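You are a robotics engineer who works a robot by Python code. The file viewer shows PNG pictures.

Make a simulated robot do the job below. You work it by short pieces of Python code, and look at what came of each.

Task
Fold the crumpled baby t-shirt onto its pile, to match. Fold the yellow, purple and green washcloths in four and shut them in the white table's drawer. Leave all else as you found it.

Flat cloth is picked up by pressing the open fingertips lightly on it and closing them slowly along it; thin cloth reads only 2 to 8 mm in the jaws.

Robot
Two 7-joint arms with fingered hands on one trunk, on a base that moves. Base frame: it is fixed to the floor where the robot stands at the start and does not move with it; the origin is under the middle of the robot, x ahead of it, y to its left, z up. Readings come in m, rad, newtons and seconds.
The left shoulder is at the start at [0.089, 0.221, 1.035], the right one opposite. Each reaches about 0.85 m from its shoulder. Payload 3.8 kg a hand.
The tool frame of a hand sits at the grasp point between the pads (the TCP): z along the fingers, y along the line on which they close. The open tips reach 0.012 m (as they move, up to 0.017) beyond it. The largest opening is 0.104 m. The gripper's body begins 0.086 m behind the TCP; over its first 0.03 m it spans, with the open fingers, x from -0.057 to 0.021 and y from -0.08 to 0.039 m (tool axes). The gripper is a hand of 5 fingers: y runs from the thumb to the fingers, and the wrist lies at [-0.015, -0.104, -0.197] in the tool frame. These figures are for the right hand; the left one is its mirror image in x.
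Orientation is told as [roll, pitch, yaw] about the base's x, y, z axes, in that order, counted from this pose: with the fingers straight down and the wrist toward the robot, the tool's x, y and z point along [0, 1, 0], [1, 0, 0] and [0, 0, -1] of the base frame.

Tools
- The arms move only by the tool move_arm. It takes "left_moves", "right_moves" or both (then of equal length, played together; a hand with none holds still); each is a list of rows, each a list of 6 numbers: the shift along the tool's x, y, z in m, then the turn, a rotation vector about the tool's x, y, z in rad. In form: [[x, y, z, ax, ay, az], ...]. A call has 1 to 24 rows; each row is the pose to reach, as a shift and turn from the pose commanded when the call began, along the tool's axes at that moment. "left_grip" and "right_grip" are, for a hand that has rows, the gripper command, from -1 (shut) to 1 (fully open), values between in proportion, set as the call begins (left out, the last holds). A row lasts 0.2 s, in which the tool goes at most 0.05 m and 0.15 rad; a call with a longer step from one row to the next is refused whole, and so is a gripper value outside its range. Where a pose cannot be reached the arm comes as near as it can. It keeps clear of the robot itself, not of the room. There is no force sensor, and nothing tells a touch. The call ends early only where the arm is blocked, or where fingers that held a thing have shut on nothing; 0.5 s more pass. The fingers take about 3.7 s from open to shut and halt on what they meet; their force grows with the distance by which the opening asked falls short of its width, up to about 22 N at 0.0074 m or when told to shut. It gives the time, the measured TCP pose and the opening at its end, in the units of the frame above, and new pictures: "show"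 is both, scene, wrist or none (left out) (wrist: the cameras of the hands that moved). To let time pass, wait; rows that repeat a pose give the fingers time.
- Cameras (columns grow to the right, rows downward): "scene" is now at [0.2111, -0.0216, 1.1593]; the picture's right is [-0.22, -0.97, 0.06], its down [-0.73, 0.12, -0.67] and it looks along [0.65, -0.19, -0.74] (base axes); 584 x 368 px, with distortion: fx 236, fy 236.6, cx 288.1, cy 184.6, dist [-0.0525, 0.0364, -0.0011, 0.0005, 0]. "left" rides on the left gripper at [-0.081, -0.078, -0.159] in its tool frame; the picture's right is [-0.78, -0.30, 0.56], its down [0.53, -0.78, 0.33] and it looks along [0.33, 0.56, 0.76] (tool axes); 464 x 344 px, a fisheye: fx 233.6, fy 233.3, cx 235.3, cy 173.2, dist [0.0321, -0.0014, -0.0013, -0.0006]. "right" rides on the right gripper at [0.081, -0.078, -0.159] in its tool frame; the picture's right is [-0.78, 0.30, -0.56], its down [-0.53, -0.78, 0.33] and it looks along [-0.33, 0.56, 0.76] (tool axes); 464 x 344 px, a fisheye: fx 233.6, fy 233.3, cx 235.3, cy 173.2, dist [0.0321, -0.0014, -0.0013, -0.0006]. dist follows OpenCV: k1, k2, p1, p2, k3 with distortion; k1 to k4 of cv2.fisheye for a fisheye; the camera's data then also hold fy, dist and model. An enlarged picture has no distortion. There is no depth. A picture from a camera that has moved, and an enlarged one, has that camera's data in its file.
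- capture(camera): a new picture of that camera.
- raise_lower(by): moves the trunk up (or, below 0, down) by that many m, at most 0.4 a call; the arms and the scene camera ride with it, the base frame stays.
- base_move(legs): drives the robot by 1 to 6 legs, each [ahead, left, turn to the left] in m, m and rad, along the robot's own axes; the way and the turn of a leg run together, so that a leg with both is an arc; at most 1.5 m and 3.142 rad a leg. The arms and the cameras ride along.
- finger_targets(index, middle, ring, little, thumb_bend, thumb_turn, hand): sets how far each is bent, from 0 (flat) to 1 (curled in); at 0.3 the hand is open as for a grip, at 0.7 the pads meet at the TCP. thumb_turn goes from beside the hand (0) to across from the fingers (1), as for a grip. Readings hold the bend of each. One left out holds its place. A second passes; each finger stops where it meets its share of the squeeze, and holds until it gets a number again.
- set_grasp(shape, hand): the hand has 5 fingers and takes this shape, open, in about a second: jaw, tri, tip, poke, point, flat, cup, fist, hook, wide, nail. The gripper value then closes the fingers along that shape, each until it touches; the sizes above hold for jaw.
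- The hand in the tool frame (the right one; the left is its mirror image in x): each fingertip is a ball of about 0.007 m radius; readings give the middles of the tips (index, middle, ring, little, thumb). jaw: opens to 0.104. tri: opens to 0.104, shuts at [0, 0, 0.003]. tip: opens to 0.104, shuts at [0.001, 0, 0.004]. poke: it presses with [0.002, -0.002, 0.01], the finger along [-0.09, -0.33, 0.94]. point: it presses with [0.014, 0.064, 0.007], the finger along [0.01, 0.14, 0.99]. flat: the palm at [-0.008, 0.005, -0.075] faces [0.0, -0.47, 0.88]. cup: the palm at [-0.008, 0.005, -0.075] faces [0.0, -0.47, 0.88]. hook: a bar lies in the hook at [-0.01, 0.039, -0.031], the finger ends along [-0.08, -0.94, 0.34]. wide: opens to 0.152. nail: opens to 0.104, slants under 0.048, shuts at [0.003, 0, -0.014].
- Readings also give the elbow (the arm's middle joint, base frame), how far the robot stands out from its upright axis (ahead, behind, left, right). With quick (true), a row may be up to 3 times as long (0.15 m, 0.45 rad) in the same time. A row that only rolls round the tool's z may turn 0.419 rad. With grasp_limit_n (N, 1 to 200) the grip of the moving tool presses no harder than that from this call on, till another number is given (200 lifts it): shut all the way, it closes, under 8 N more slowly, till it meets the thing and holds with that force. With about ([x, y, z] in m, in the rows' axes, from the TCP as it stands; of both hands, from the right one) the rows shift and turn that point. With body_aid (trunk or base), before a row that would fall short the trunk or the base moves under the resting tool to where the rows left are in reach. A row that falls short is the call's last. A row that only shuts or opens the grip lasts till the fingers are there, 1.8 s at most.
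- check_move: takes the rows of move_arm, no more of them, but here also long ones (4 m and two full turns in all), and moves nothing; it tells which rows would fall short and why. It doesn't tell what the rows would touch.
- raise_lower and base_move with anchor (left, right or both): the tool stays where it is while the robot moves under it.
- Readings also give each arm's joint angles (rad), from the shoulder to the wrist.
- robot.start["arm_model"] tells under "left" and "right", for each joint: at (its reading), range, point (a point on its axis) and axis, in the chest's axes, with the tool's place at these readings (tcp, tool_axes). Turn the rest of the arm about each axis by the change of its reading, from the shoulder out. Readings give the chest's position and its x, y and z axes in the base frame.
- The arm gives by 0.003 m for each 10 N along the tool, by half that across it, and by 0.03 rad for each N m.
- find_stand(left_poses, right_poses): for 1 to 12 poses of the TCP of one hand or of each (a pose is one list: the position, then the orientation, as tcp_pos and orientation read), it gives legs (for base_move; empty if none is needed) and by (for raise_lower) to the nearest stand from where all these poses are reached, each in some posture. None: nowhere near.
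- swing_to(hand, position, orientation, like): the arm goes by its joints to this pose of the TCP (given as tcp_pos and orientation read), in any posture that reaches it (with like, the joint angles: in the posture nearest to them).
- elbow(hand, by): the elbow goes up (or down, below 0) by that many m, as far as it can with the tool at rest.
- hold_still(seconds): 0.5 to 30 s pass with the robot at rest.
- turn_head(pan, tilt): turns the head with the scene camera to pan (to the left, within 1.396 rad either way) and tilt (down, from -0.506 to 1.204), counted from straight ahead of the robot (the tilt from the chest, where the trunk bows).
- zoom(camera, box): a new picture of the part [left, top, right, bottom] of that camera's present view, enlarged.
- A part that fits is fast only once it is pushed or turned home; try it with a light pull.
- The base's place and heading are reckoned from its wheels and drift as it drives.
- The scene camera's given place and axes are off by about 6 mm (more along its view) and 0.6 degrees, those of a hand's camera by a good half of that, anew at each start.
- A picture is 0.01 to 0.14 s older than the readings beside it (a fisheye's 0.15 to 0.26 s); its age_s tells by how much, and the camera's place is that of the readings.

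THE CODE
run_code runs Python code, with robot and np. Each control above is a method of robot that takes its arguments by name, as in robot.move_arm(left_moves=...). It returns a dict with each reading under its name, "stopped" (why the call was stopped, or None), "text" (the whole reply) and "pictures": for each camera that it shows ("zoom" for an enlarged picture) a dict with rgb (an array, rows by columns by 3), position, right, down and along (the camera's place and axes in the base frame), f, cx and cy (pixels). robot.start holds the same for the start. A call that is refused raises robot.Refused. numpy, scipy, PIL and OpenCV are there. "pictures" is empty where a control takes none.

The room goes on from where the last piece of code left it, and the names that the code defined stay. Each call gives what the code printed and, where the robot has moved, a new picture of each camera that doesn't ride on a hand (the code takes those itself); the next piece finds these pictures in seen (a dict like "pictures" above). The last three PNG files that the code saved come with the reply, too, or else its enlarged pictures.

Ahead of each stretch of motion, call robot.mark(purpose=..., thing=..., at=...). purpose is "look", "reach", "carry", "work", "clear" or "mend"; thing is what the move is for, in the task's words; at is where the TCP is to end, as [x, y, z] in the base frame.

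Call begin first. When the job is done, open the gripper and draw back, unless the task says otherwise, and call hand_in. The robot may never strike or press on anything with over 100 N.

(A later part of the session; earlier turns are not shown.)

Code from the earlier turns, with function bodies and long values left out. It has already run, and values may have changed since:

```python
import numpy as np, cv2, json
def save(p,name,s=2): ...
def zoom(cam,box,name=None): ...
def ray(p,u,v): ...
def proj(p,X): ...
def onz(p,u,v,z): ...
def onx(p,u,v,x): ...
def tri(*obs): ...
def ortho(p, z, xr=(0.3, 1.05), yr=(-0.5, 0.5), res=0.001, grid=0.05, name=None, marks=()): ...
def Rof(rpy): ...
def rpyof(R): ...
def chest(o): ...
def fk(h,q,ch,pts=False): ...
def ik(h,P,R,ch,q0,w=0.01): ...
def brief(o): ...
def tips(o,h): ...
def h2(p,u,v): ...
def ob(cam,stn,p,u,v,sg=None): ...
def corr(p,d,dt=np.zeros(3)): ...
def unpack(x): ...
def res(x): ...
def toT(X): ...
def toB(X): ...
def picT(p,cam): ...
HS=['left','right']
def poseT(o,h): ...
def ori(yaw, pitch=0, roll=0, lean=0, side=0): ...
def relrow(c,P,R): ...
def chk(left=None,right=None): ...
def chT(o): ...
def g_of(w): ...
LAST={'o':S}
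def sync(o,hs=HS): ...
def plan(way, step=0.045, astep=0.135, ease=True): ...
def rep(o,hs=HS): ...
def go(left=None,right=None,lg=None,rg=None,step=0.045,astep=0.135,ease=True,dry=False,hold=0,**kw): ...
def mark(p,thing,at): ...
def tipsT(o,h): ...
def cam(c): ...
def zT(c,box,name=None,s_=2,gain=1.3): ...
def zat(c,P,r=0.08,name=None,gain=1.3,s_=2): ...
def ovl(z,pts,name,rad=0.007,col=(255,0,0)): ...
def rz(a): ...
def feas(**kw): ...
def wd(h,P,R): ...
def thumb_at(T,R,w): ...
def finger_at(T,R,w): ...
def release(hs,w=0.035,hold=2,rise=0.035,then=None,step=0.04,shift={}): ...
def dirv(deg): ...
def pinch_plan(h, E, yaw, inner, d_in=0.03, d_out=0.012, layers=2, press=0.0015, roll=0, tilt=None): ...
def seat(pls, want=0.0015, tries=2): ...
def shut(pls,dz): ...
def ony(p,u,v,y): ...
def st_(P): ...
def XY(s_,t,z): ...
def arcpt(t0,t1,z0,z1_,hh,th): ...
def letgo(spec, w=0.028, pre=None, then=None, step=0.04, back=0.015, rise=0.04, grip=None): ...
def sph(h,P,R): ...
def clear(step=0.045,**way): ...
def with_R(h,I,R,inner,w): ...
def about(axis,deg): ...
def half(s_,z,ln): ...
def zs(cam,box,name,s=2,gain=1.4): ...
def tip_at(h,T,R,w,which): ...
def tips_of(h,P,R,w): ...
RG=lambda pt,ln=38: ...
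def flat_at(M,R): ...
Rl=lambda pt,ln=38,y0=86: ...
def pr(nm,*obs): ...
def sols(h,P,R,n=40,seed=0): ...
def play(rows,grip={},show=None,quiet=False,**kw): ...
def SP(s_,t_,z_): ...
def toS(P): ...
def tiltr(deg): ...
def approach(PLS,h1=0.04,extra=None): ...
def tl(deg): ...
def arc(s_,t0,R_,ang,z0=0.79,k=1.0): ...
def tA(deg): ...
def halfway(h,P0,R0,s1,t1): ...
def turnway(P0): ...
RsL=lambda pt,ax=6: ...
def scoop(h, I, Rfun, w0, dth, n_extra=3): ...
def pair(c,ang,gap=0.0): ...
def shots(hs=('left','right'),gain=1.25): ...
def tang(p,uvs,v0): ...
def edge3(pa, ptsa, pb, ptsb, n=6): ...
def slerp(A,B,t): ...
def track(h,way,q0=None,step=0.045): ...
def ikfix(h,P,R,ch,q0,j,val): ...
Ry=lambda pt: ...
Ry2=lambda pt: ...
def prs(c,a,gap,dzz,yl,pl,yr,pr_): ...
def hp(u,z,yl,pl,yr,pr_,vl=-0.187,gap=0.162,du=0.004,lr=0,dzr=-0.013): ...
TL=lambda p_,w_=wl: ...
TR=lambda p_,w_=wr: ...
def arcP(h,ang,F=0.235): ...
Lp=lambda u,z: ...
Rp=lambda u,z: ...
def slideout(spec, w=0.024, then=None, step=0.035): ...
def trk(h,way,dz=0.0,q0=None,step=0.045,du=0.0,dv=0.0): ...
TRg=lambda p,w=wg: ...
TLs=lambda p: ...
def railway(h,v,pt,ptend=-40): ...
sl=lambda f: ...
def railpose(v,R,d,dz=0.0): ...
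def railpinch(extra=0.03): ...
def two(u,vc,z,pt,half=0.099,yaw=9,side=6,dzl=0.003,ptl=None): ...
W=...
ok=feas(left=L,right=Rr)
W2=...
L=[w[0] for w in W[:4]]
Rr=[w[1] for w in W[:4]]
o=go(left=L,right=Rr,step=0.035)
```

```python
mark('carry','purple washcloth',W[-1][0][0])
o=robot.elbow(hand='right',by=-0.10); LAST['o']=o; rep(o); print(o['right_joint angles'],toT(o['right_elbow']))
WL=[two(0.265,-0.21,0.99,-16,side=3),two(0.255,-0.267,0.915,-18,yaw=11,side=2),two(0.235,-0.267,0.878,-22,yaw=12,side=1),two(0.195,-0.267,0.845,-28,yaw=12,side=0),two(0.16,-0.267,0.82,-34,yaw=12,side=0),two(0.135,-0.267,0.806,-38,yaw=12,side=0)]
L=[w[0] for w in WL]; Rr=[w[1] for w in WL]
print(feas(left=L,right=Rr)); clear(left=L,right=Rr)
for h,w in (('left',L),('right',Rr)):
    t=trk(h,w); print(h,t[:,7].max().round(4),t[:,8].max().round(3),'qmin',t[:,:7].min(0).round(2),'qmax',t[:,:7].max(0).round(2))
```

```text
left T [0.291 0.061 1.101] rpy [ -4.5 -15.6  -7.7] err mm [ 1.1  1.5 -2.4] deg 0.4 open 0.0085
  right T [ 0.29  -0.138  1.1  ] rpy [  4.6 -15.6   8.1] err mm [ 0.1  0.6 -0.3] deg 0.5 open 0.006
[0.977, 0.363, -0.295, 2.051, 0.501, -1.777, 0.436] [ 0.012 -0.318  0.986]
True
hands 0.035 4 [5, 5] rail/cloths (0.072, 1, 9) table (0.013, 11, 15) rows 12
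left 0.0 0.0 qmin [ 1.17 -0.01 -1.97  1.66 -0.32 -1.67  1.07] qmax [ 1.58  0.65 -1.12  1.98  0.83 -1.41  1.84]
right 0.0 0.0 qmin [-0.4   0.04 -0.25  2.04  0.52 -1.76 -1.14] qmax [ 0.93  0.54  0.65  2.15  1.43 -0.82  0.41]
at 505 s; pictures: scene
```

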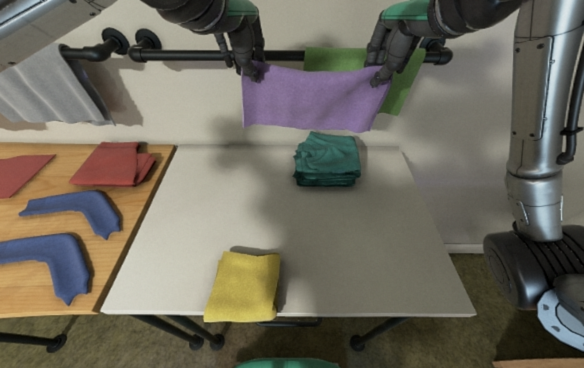

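```python
mark('carry','purple washcloth',L[-1][0])
o=go(left=L[:2],right=Rr[:2],step=0.035)
o=go(left=L[2:],right=Rr[2:],step=0.02)
print(toT(o['right_elbow']),toT(o['left_elbow']))
shots(); pS=zat('scene',[0.18,-0.27,0.79],0.13,'z1.png',1.2)
```

```text
t 507.5 rows 10 q2 [[1.41, 0.075], [0.152, 0.525]]
  left T [ 0.255 -0.167  0.915] rpy [ -2.4 -18.  -10.3] err mm [-0.3  1.  -2.6] deg 0.5 open 0.0085
  right T [ 0.255 -0.366  0.914] rpy [  2.  -18.3  10.4] err mm [-0.1 -0.1 -1. ] deg 0.1 open 0.006
t 510.3 rows 10 q2 [[1.176, -0.003], [-0.508, 0.192]]
  left T [ 0.134 -0.168  0.807] rpy [ -0.6 -37.8 -11.7] err mm [-1.   0.1 -1.8] deg 0.5 open 0.0088
  right T [ 0.135 -0.366  0.805] rpy [  0.1 -37.8  12. ] err mm [-0.4  0.4 -0.9] deg 0.2 open 0.0025
[-0.364 -0.294  0.909] [0.033 0.191 0.992]
at 510 s; pictures: scene, left.png, right.png, z1.png
```

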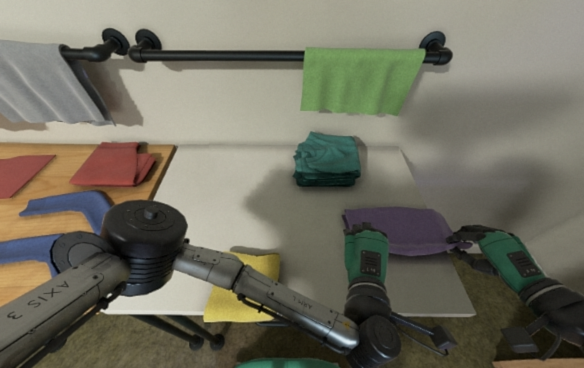

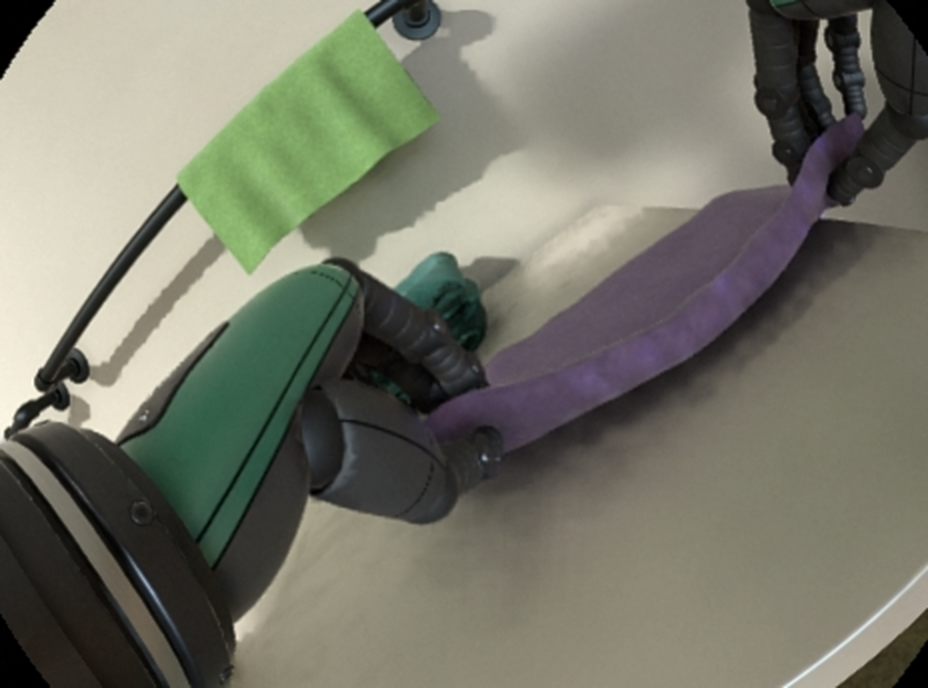

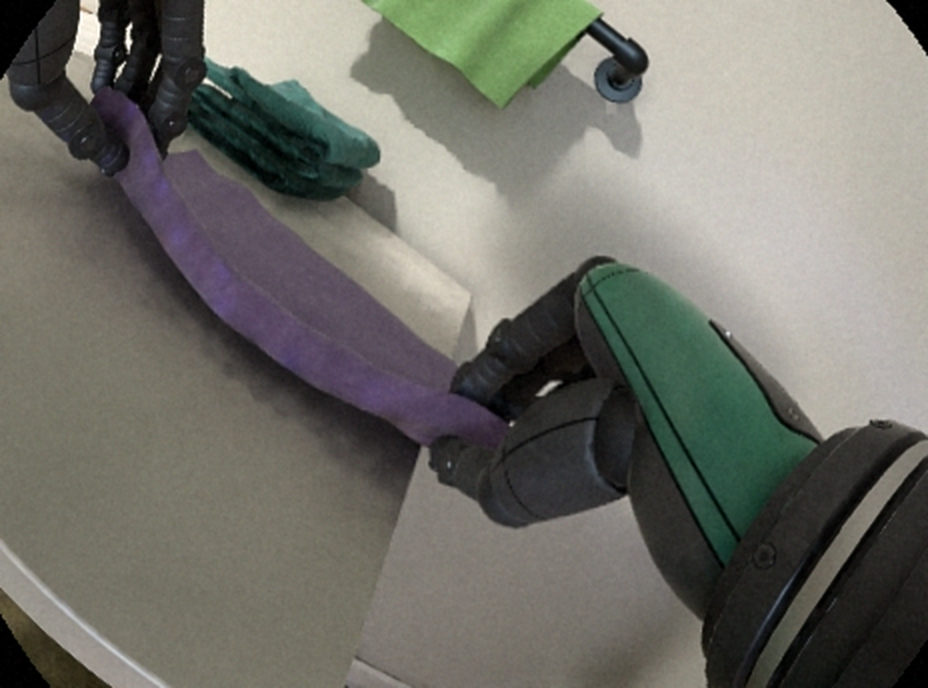

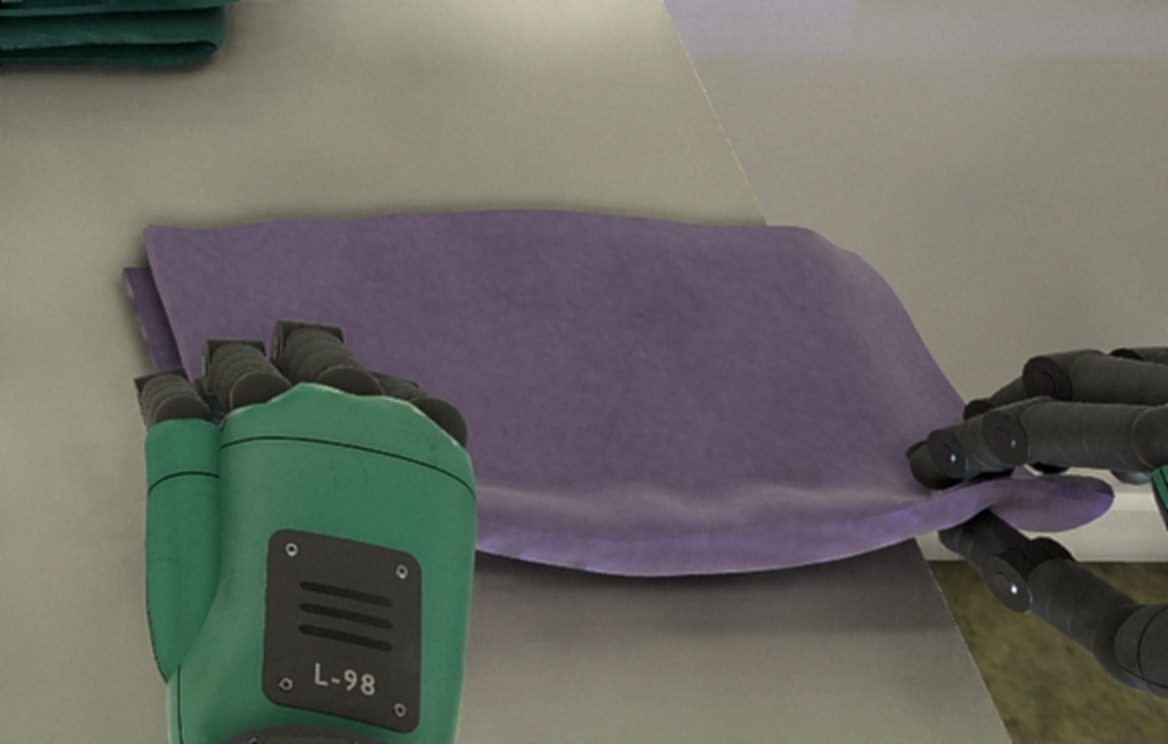

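```python
mark('clear','purple washcloth',[0.08,-0.15,0.85])
o=slideout({'left':[(-0.004,0,-0.002),(-0.016,0.003,-0.003),(-0.032,0.008,-0.002),(-0.046,0.016,0.006),(-0.05,0.03,0.022),(-0.04,0.05,0.04)],
            'right':[(-0.004,-0.001,-0.002),(-0.014,-0.008,-0.003),(-0.026,-0.022,-0.003),(-0.03,-0.044,-0.003),(-0.026,-0.064,-0.003),(-0.016,-0.078,-0.003)]})
shots(); pS=zat('scene',[0.18,-0.27,0.79],0.13,'z1.png',1.2)
```

```text
t 512.9 rows 9 q2 [[0.949, 0.225], [-0.471, 0.316]]
  left T [ 0.104 -0.119  0.855] rpy [ -0.5 -37.8 -11.8] err mm [-0.6  0.5 -1.5] deg 0.5 open 0.0234
  right T [ 0.128 -0.442  0.809] rpy [  0.1 -37.8  12.1] err mm [-0.3 -0.1 -1.5] deg 0.3 open 0.0235
at 513 s; pictures: scene, left.png, right.png, z1.png
```

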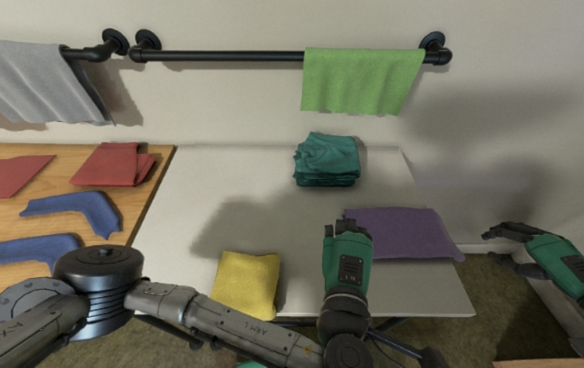

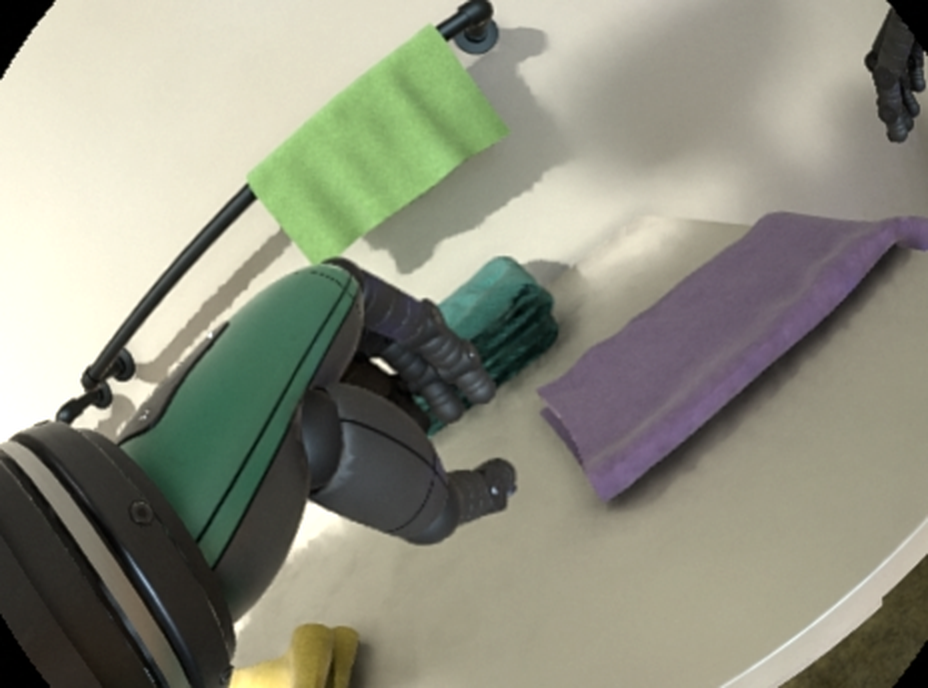

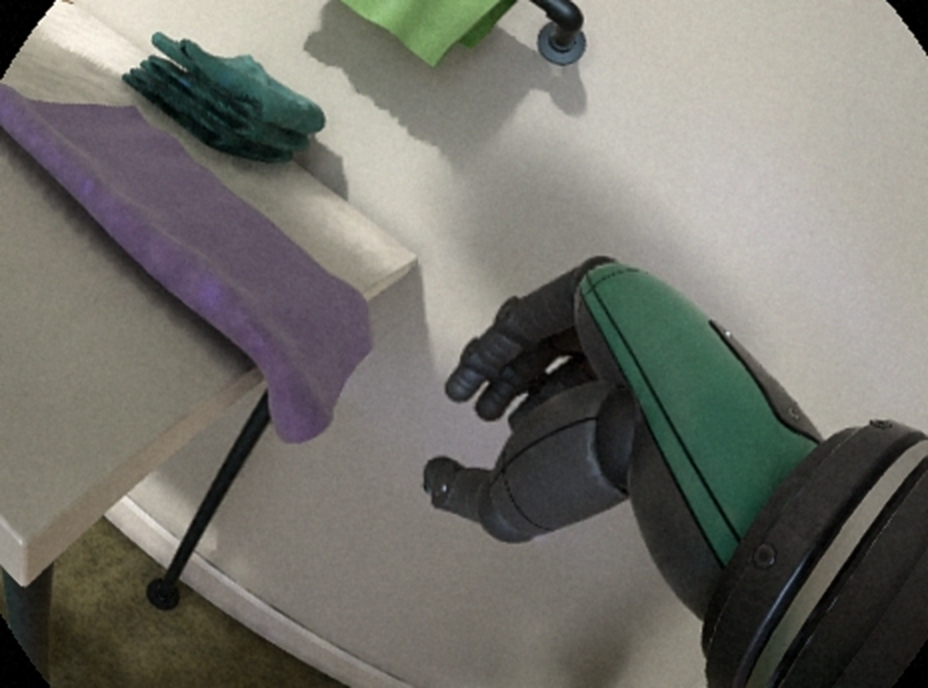

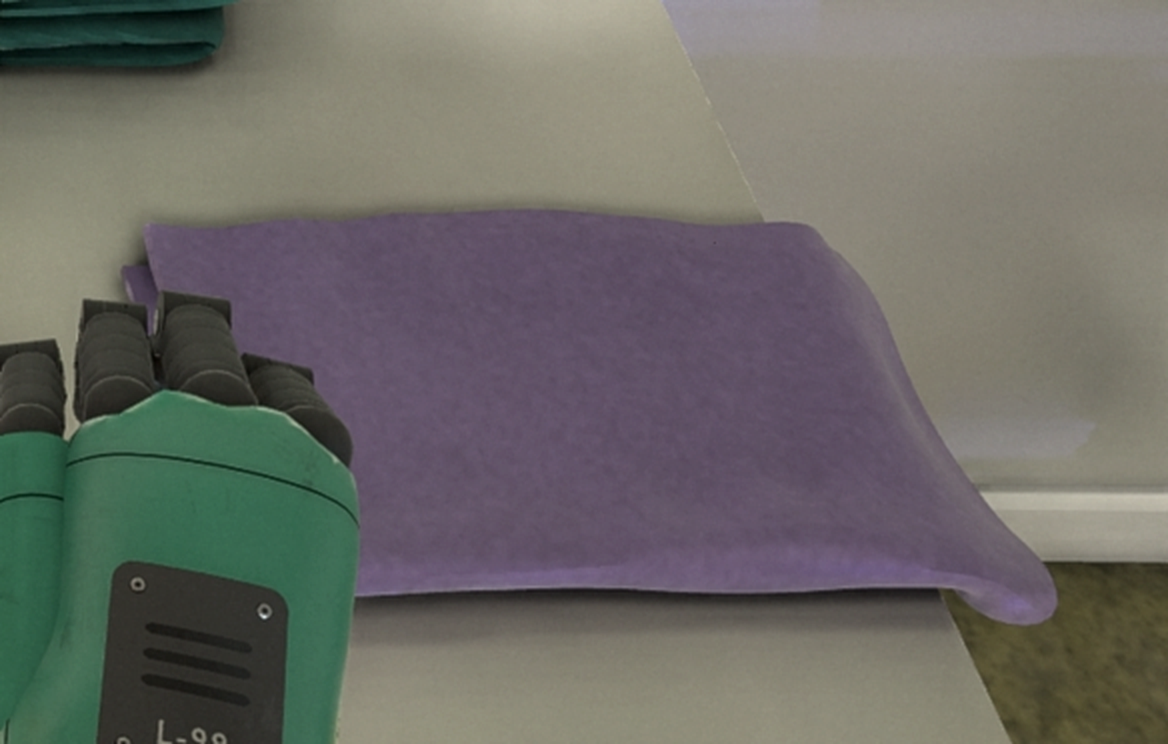

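```python
pL=zat('left',[0.18,-0.15,0.79],0.07,'z3.png',1.4); pR=zat('right',[0.17,-0.38,0.775],0.08,'z2.png',1.5)
print([onz(pS,*q).round(3) for q in [(147,226,0.791),(123,268,0.787),(520,210,0.791),(770,222,0.791),(400,590,0.79),(940,588,0.79)]])
```

```text
[array([ 0.234, -0.14 ,  0.791]), array([ 0.22 , -0.13 ,  0.787]), array([ 0.242, -0.268,  0.791]), array([ 0.238, -0.352,  0.791]), array([ 0.107, -0.194,  0.79 ]), array([ 0.108, -0.352,  0.79 ])]
at 513 s; pictures: z3.png, z2.png
```

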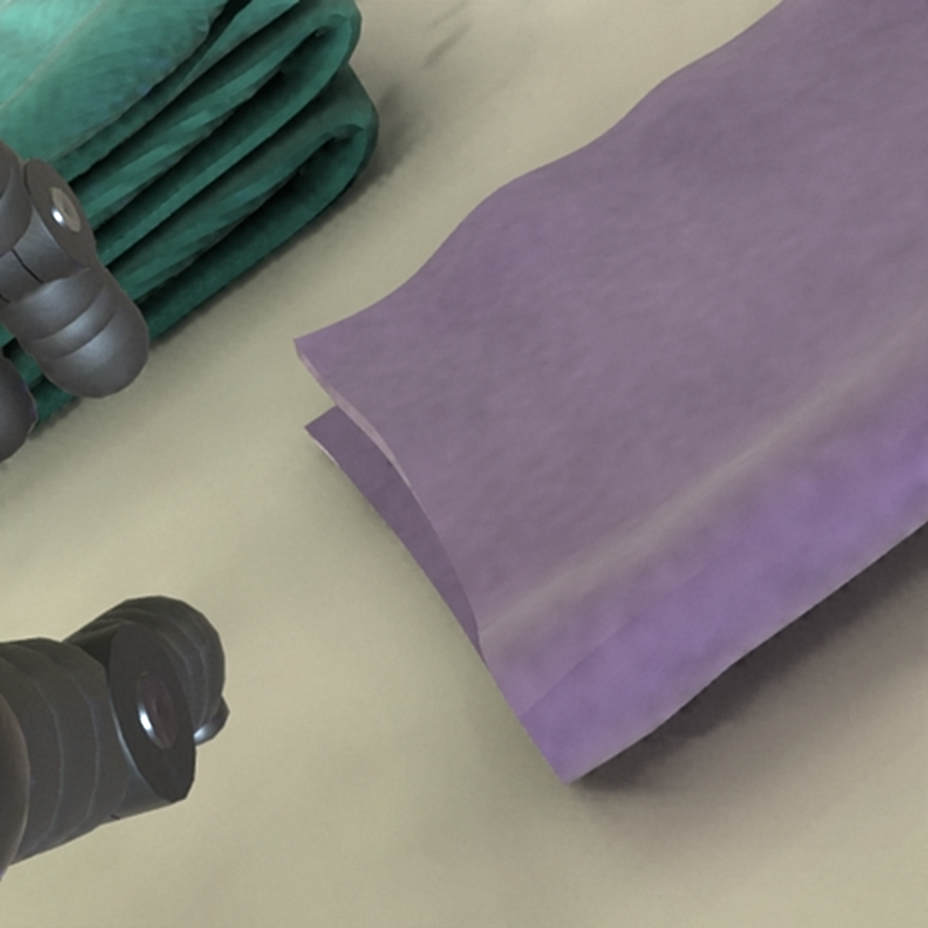

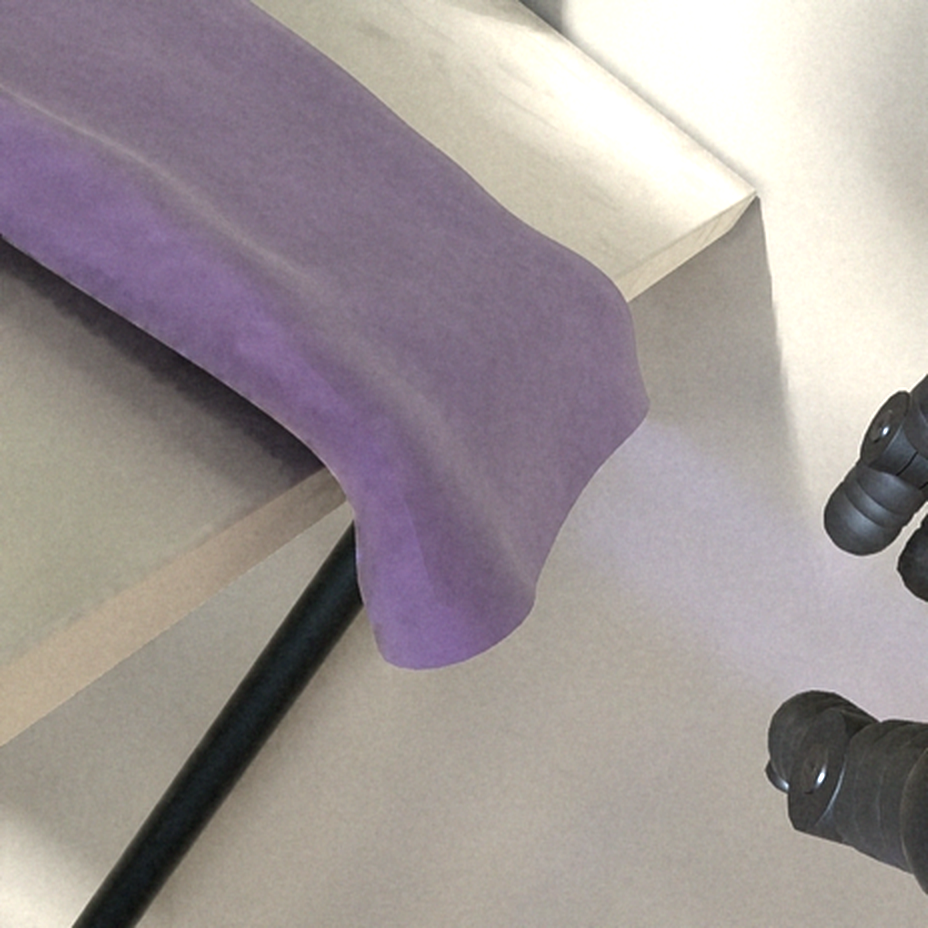

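```python
Rg=ori(80,-43); wg=0.08
TRg=lambda p,w=wg:(tip_at('right',p,Rg,w,'thumb'),Rg)
L=[(np.array([0.16,-0.03,0.875]),ori(-25,-25)),(np.array([0.21,0.07,0.88]),ori(-42,-16))]
Rr=[(np.array([0.15,-0.445,0.80]),ori(48,-41)),TRg([0.165,-0.44,0.748])]
print(feas(left=L,right=Rr),trk('left',L)[-1],trk('right',Rr)[-1]); print(tips_of('right',*Rr[-1],wg))
mark('reach','purple washcloth',[0.17,-0.365,0.80])
o=go(left=L,right=Rr,rg=wg,step=0.03,astep=0.11)
pR2=zat('right',[0.17,-0.38,0.775],0.075,'z2.png',1.6); pS2=zat('scene',[0.17,-0.36,0.78],0.08,'z1.png',1.4)
```

```text
True [ 1.47   1.086 -1.671  2.191  0.692 -0.587  0.774  0.     0.   ] [ 0.63   0.722  0.065  0.567  1.855 -1.969 -1.968  0.     0.   ]
[[ 0.171 -0.37   0.812]
 [ 0.188 -0.373  0.812]
 [ 0.165 -0.44   0.748]]
t 515.7 rows 12 q2 [[1.47, 1.087], [0.639, 0.731]]
  left T [0.21  0.071 0.878] rpy [ -0.1 -15.9 -41.8] err mm [-0.3  0.7 -2.4] deg 0.2 open 0.0234
  right T [ 0.171 -0.408  0.782] rpy [  0.3 -43.3  79.9] err mm [ 0.2  0.2 -0.7] deg 0.4 open 0.0813
at 516 s; pictures: scene, z2.png, z1.png
```

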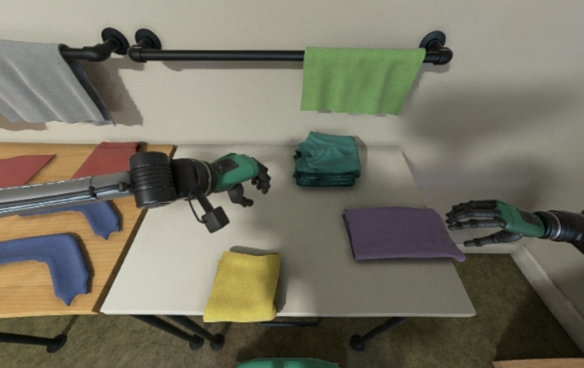

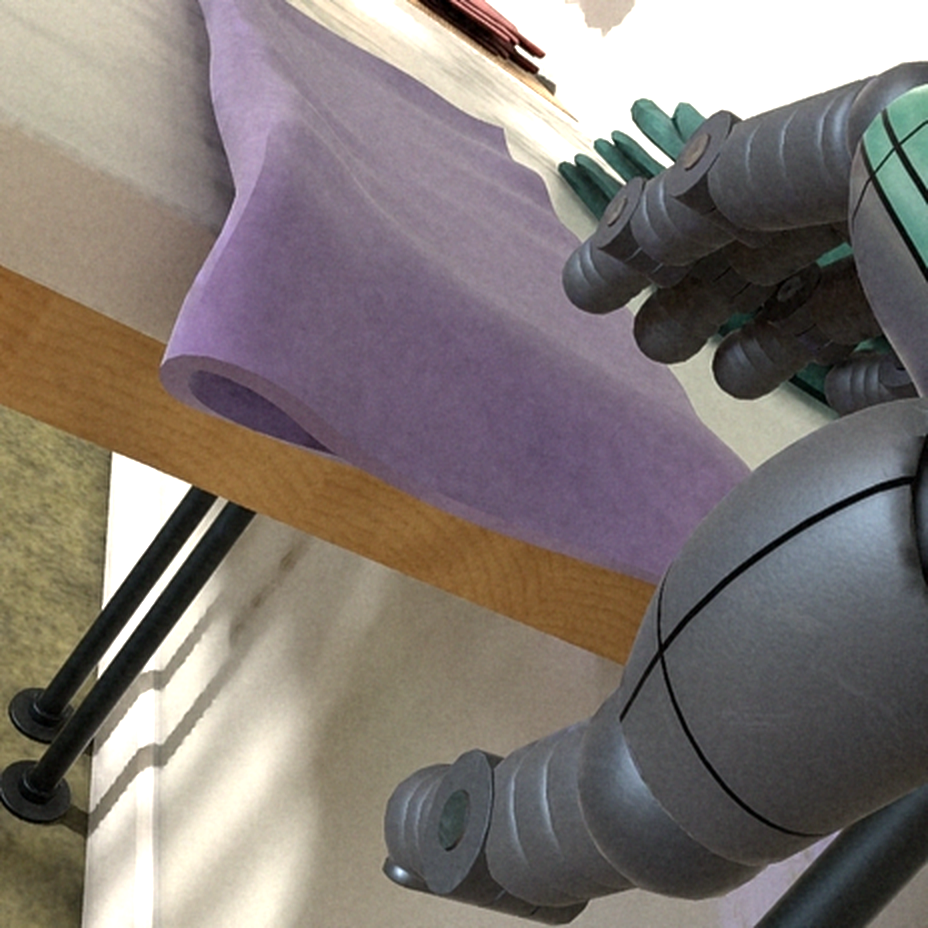

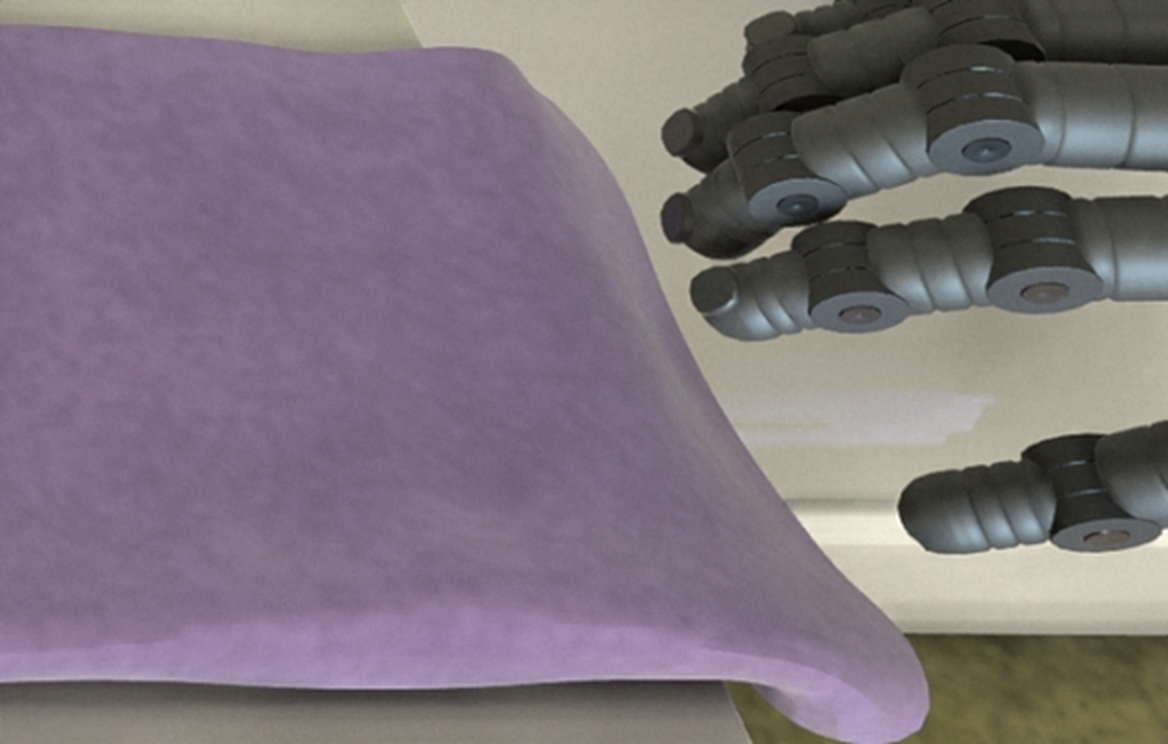

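```python
edge3(pR2,[(200,358),(260,378),(330,430),(420,495),(520,540),(600,566),(655,582)],pR,[(385,662),(430,668),(490,648),(532,605),(545,555),(575,500),(600,465),(648,412)])
print(o['right_joint angles'])
```

```text
[ 0.114 -0.396  0.772] [0. 0.]
   [ 0.122 -0.398  0.774] [0. 0.]
   [ 0.136 -0.398  0.771] [0. 0.]
   [ 0.158 -0.394  0.766] [0.1 0.1]
   [ 0.181 -0.392  0.765] [0.1 0.1]
   [ 0.2   -0.391  0.767] [0. 0.]
   [ 0.212 -0.391  0.769] [0.1 0.1]
[0.639, 0.731, 0.028, 0.553, 1.887, -1.967, -1.974]
at 516 s; pictures: none, as the robot has not moved
```

```python
def endgrip(uc,vt=-0.376,w0=0.081):
    ws=[w0-0.0056*i for i in range(1,16)]
    kw_=[0.0,0.006,0.012,0.02,0.03,0.05,0.081]; kz=[0.797,0.792,0.781,0.773,0.766,0.757,0.745]
    return [(tip_at('right',[uc,vt,np.interp(w,kw_,kz)],Rg,max(w,0.006),'thumb'),Rg) for w in ws]
Rr=[TRg([0.166,-0.405,0.745]),TRg([0.167,-0.377,0.745])]
rows=endgrip(0.167); print(feas(right=Rr+rows[::3]),trk('right',Rr+rows[::3])[:,5].round(2))
mark('reach','purple washcloth',rows[-1][0])
o=go(right=Rr,step=0.02)
pR2=zat('right',[0.17,-0.37,0.775],0.07,'z3.png',1.6)
o=play({'right':rows},{'right':0.0})
T_=tipsT(o,'right'); print(T_.round(3),np.linalg.norm(T_[0]-T_[4]),np.linalg.norm(T_[1]-T_[4]))
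pR=zat('right',[0.16,-0.36,0.79],0.075,'z2.png',1.5); pS=zat('scene',[0.18,-0.27,0.79],0.13,'z1.png',1.2)
```

```text
True [-1.87 -1.8  -1.85]
t 517.2 rows 5 q2 [[0.375, 0.67]]
  right T [ 0.172 -0.344  0.779] rpy [  0.3 -43.3  79.7] err mm [-0.3  0.8 -1. ] deg 0.4 open 0.0813
t 523.0 rows 15 q2 [[0.379, 0.721]]
  right T [ 0.168 -0.37   0.805] rpy [  0.2 -42.9  79.8] err mm [ 0.3  0.5 -1.1] deg 0.2 open 0.0029
[[ 0.163 -0.362  0.805]
 [ 0.18  -0.367  0.806]
 [ 0.196 -0.365  0.814]
 [ 0.209 -0.384  0.816]
 [ 0.167 -0.377  0.794]] 0.018569329551709698 0.02036000982318027
at 523 s; pictures: scene, z3.png, z2.png, z1.png
```

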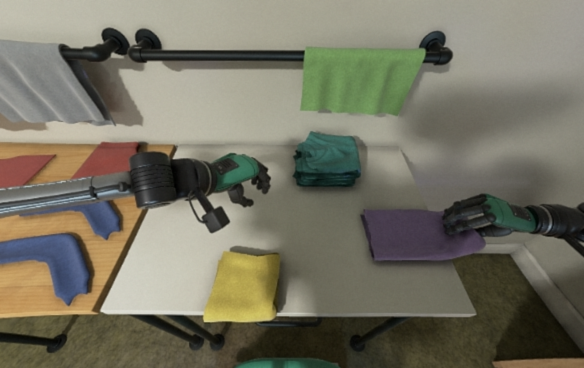

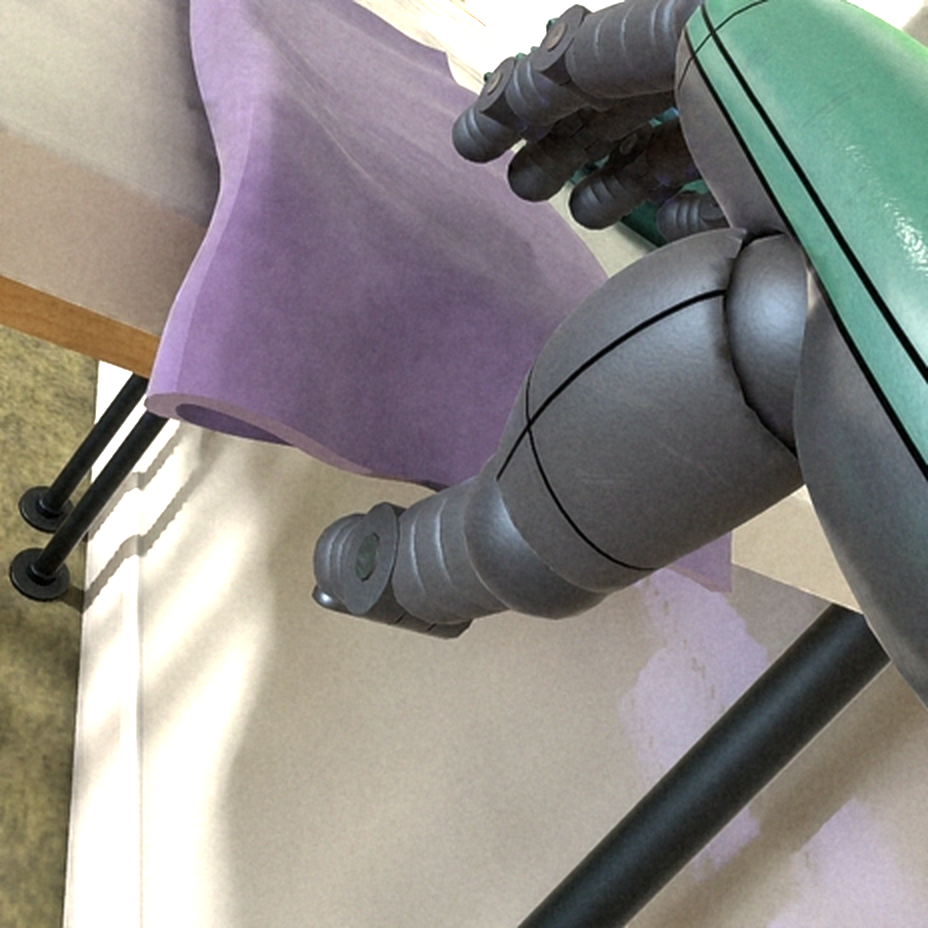

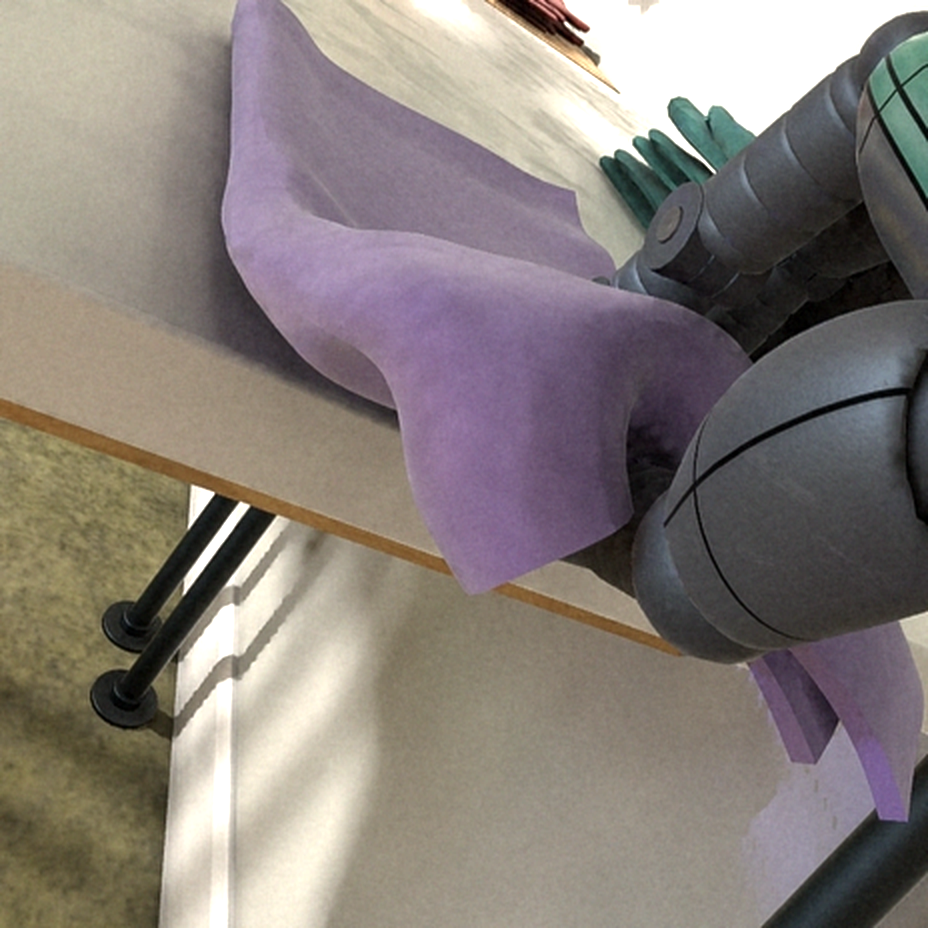

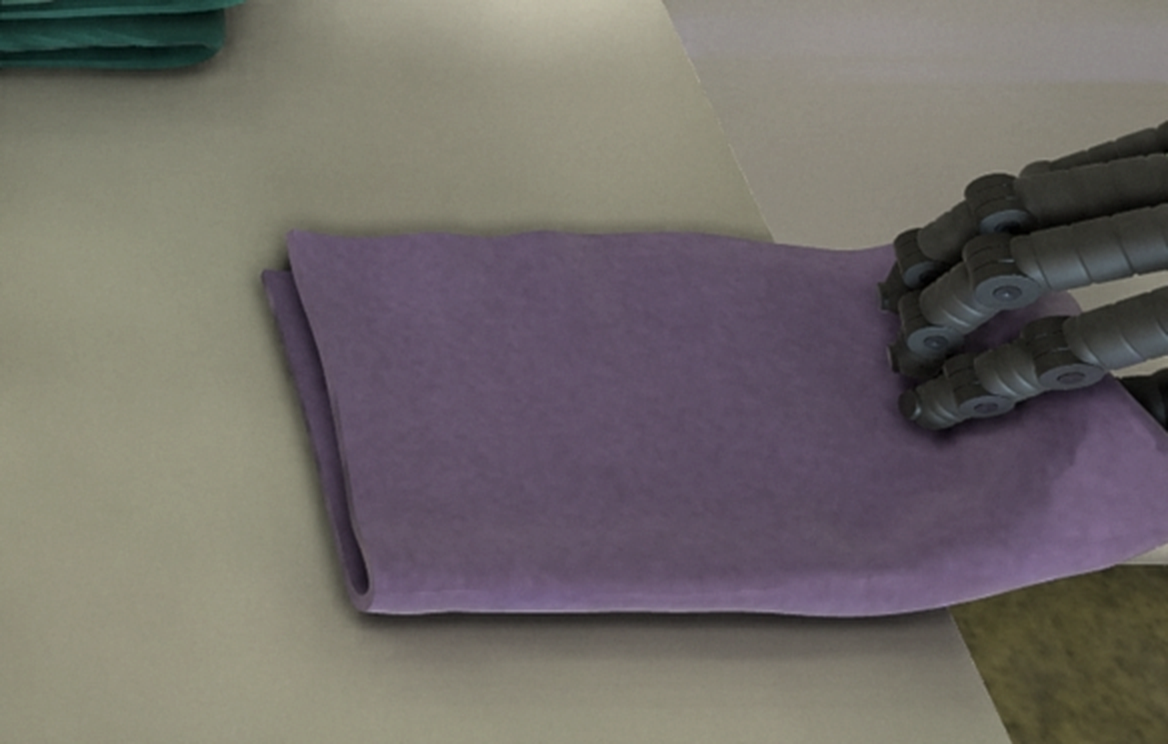

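```python
print([onz(pS,*q).round(3) for q in [(292,231,0.791),(264,272,0.787),(362,610,0.793)]])
R3=[(np.array([0.168,-0.355,0.835]),ori(80,-30)),(np.array([0.168,-0.322,0.858]),ori(80,-6)),(np.array([0.168,-0.303,0.85]),ori(81,12)),(np.array([0.168,-0.282,0.838]),ori(82,28))]
print(feas(right=R3),trk('right',R3)[-1]); clear(right=R3)
mark('work','purple washcloth',R3[-1][0])
o=go(right=R3,step=0.025,astep=0.11)
shots(); pS=zat('scene',[0.17,-0.26,0.81],0.12,'z1.png',1.3)
```

```text
[array([ 0.234, -0.188,  0.791]), array([ 0.22 , -0.177,  0.787]), array([ 0.1  , -0.18 ,  0.793])]
True [ 0.599  0.846 -0.446  1.897  1.109 -1.768 -0.838  0.     0.   ]
hands 0.237 10 [1, 2] rail/cloths (0.136, 0, 1) table (0.021, 0, 15) rows 11
t 526.1 rows 13 q2 [[0.62, 0.881]]
  right T [ 0.168 -0.282  0.837] rpy [ 0.  27.7 82.2] err mm [-0.1  0.4 -0.5] deg 0.4 open 0.0
at 526 s; pictures: scene, left.png, right.png, z1.png
```

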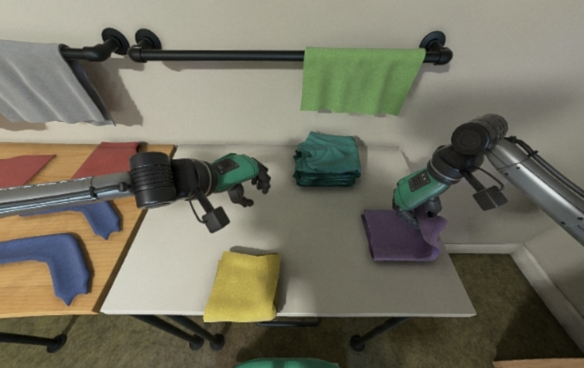

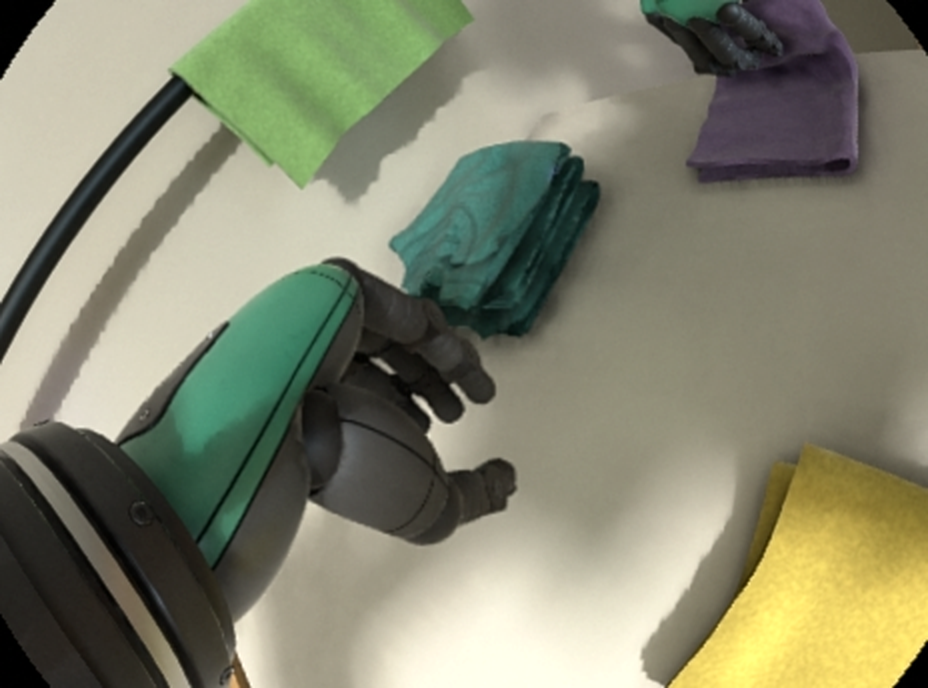

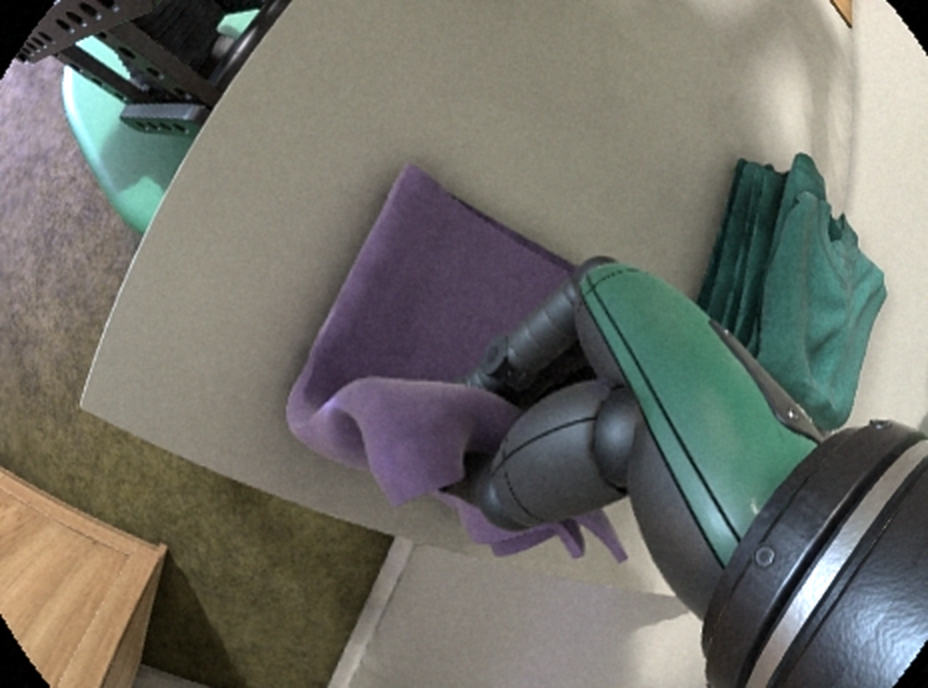

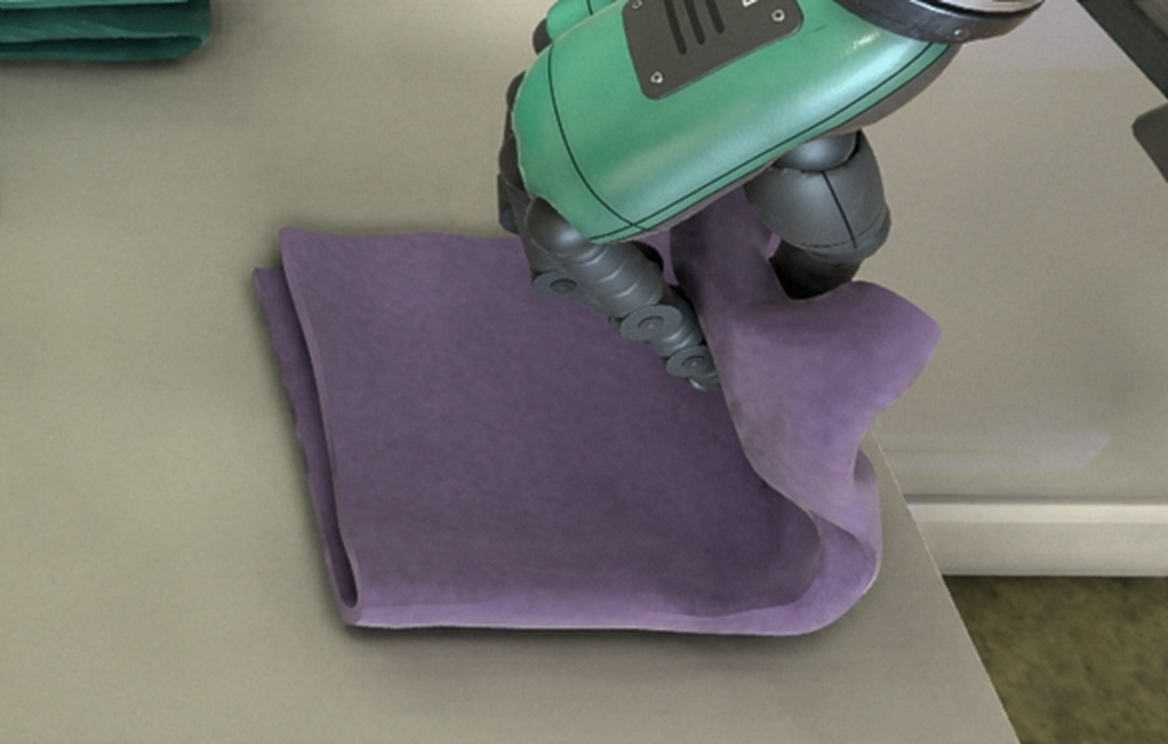

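```python
R4=[(np.array([0.168,-0.263,0.832]),ori(83,39)),(np.array([0.168,-0.246,0.827]),ori(84,49))]
ok=feas(right=R4); print(ok,trk('right',R4)[-1]); clear(right=R4)
if ok:
    mark('work','purple washcloth',R4[-1][0])
    o=go(right=R4,step=0.015,astep=0.09)
    print(tipsT(o,'right').round(3))
    shots(); pS=zat('scene',[0.17,-0.26,0.81],0.12,'z1.png',1.3)
```

```text
True [ 0.815  0.672 -0.811  1.84   0.811 -1.976 -0.688  0.     0.   ]
hands 0.175 3 [2, 4] rail/cloths (0.136, 0, 1) table (0.019, 3, 9) rows 4
t 527.8 rows 6 q2 [[0.962, 0.763]]
  right T [ 0.168 -0.245  0.826] rpy [-0.4 48.8 83.8] err mm [ 0.2  0.6 -0.7] deg 0.3 open 0.0
[[ 0.161 -0.246  0.822]
 [ 0.18  -0.247  0.822]
 [ 0.195 -0.239  0.816]
 [ 0.211 -0.239  0.833]
 [ 0.167 -0.258  0.836]]
at 528 s; pictures: scene, left.png, right.png, z1.png
```

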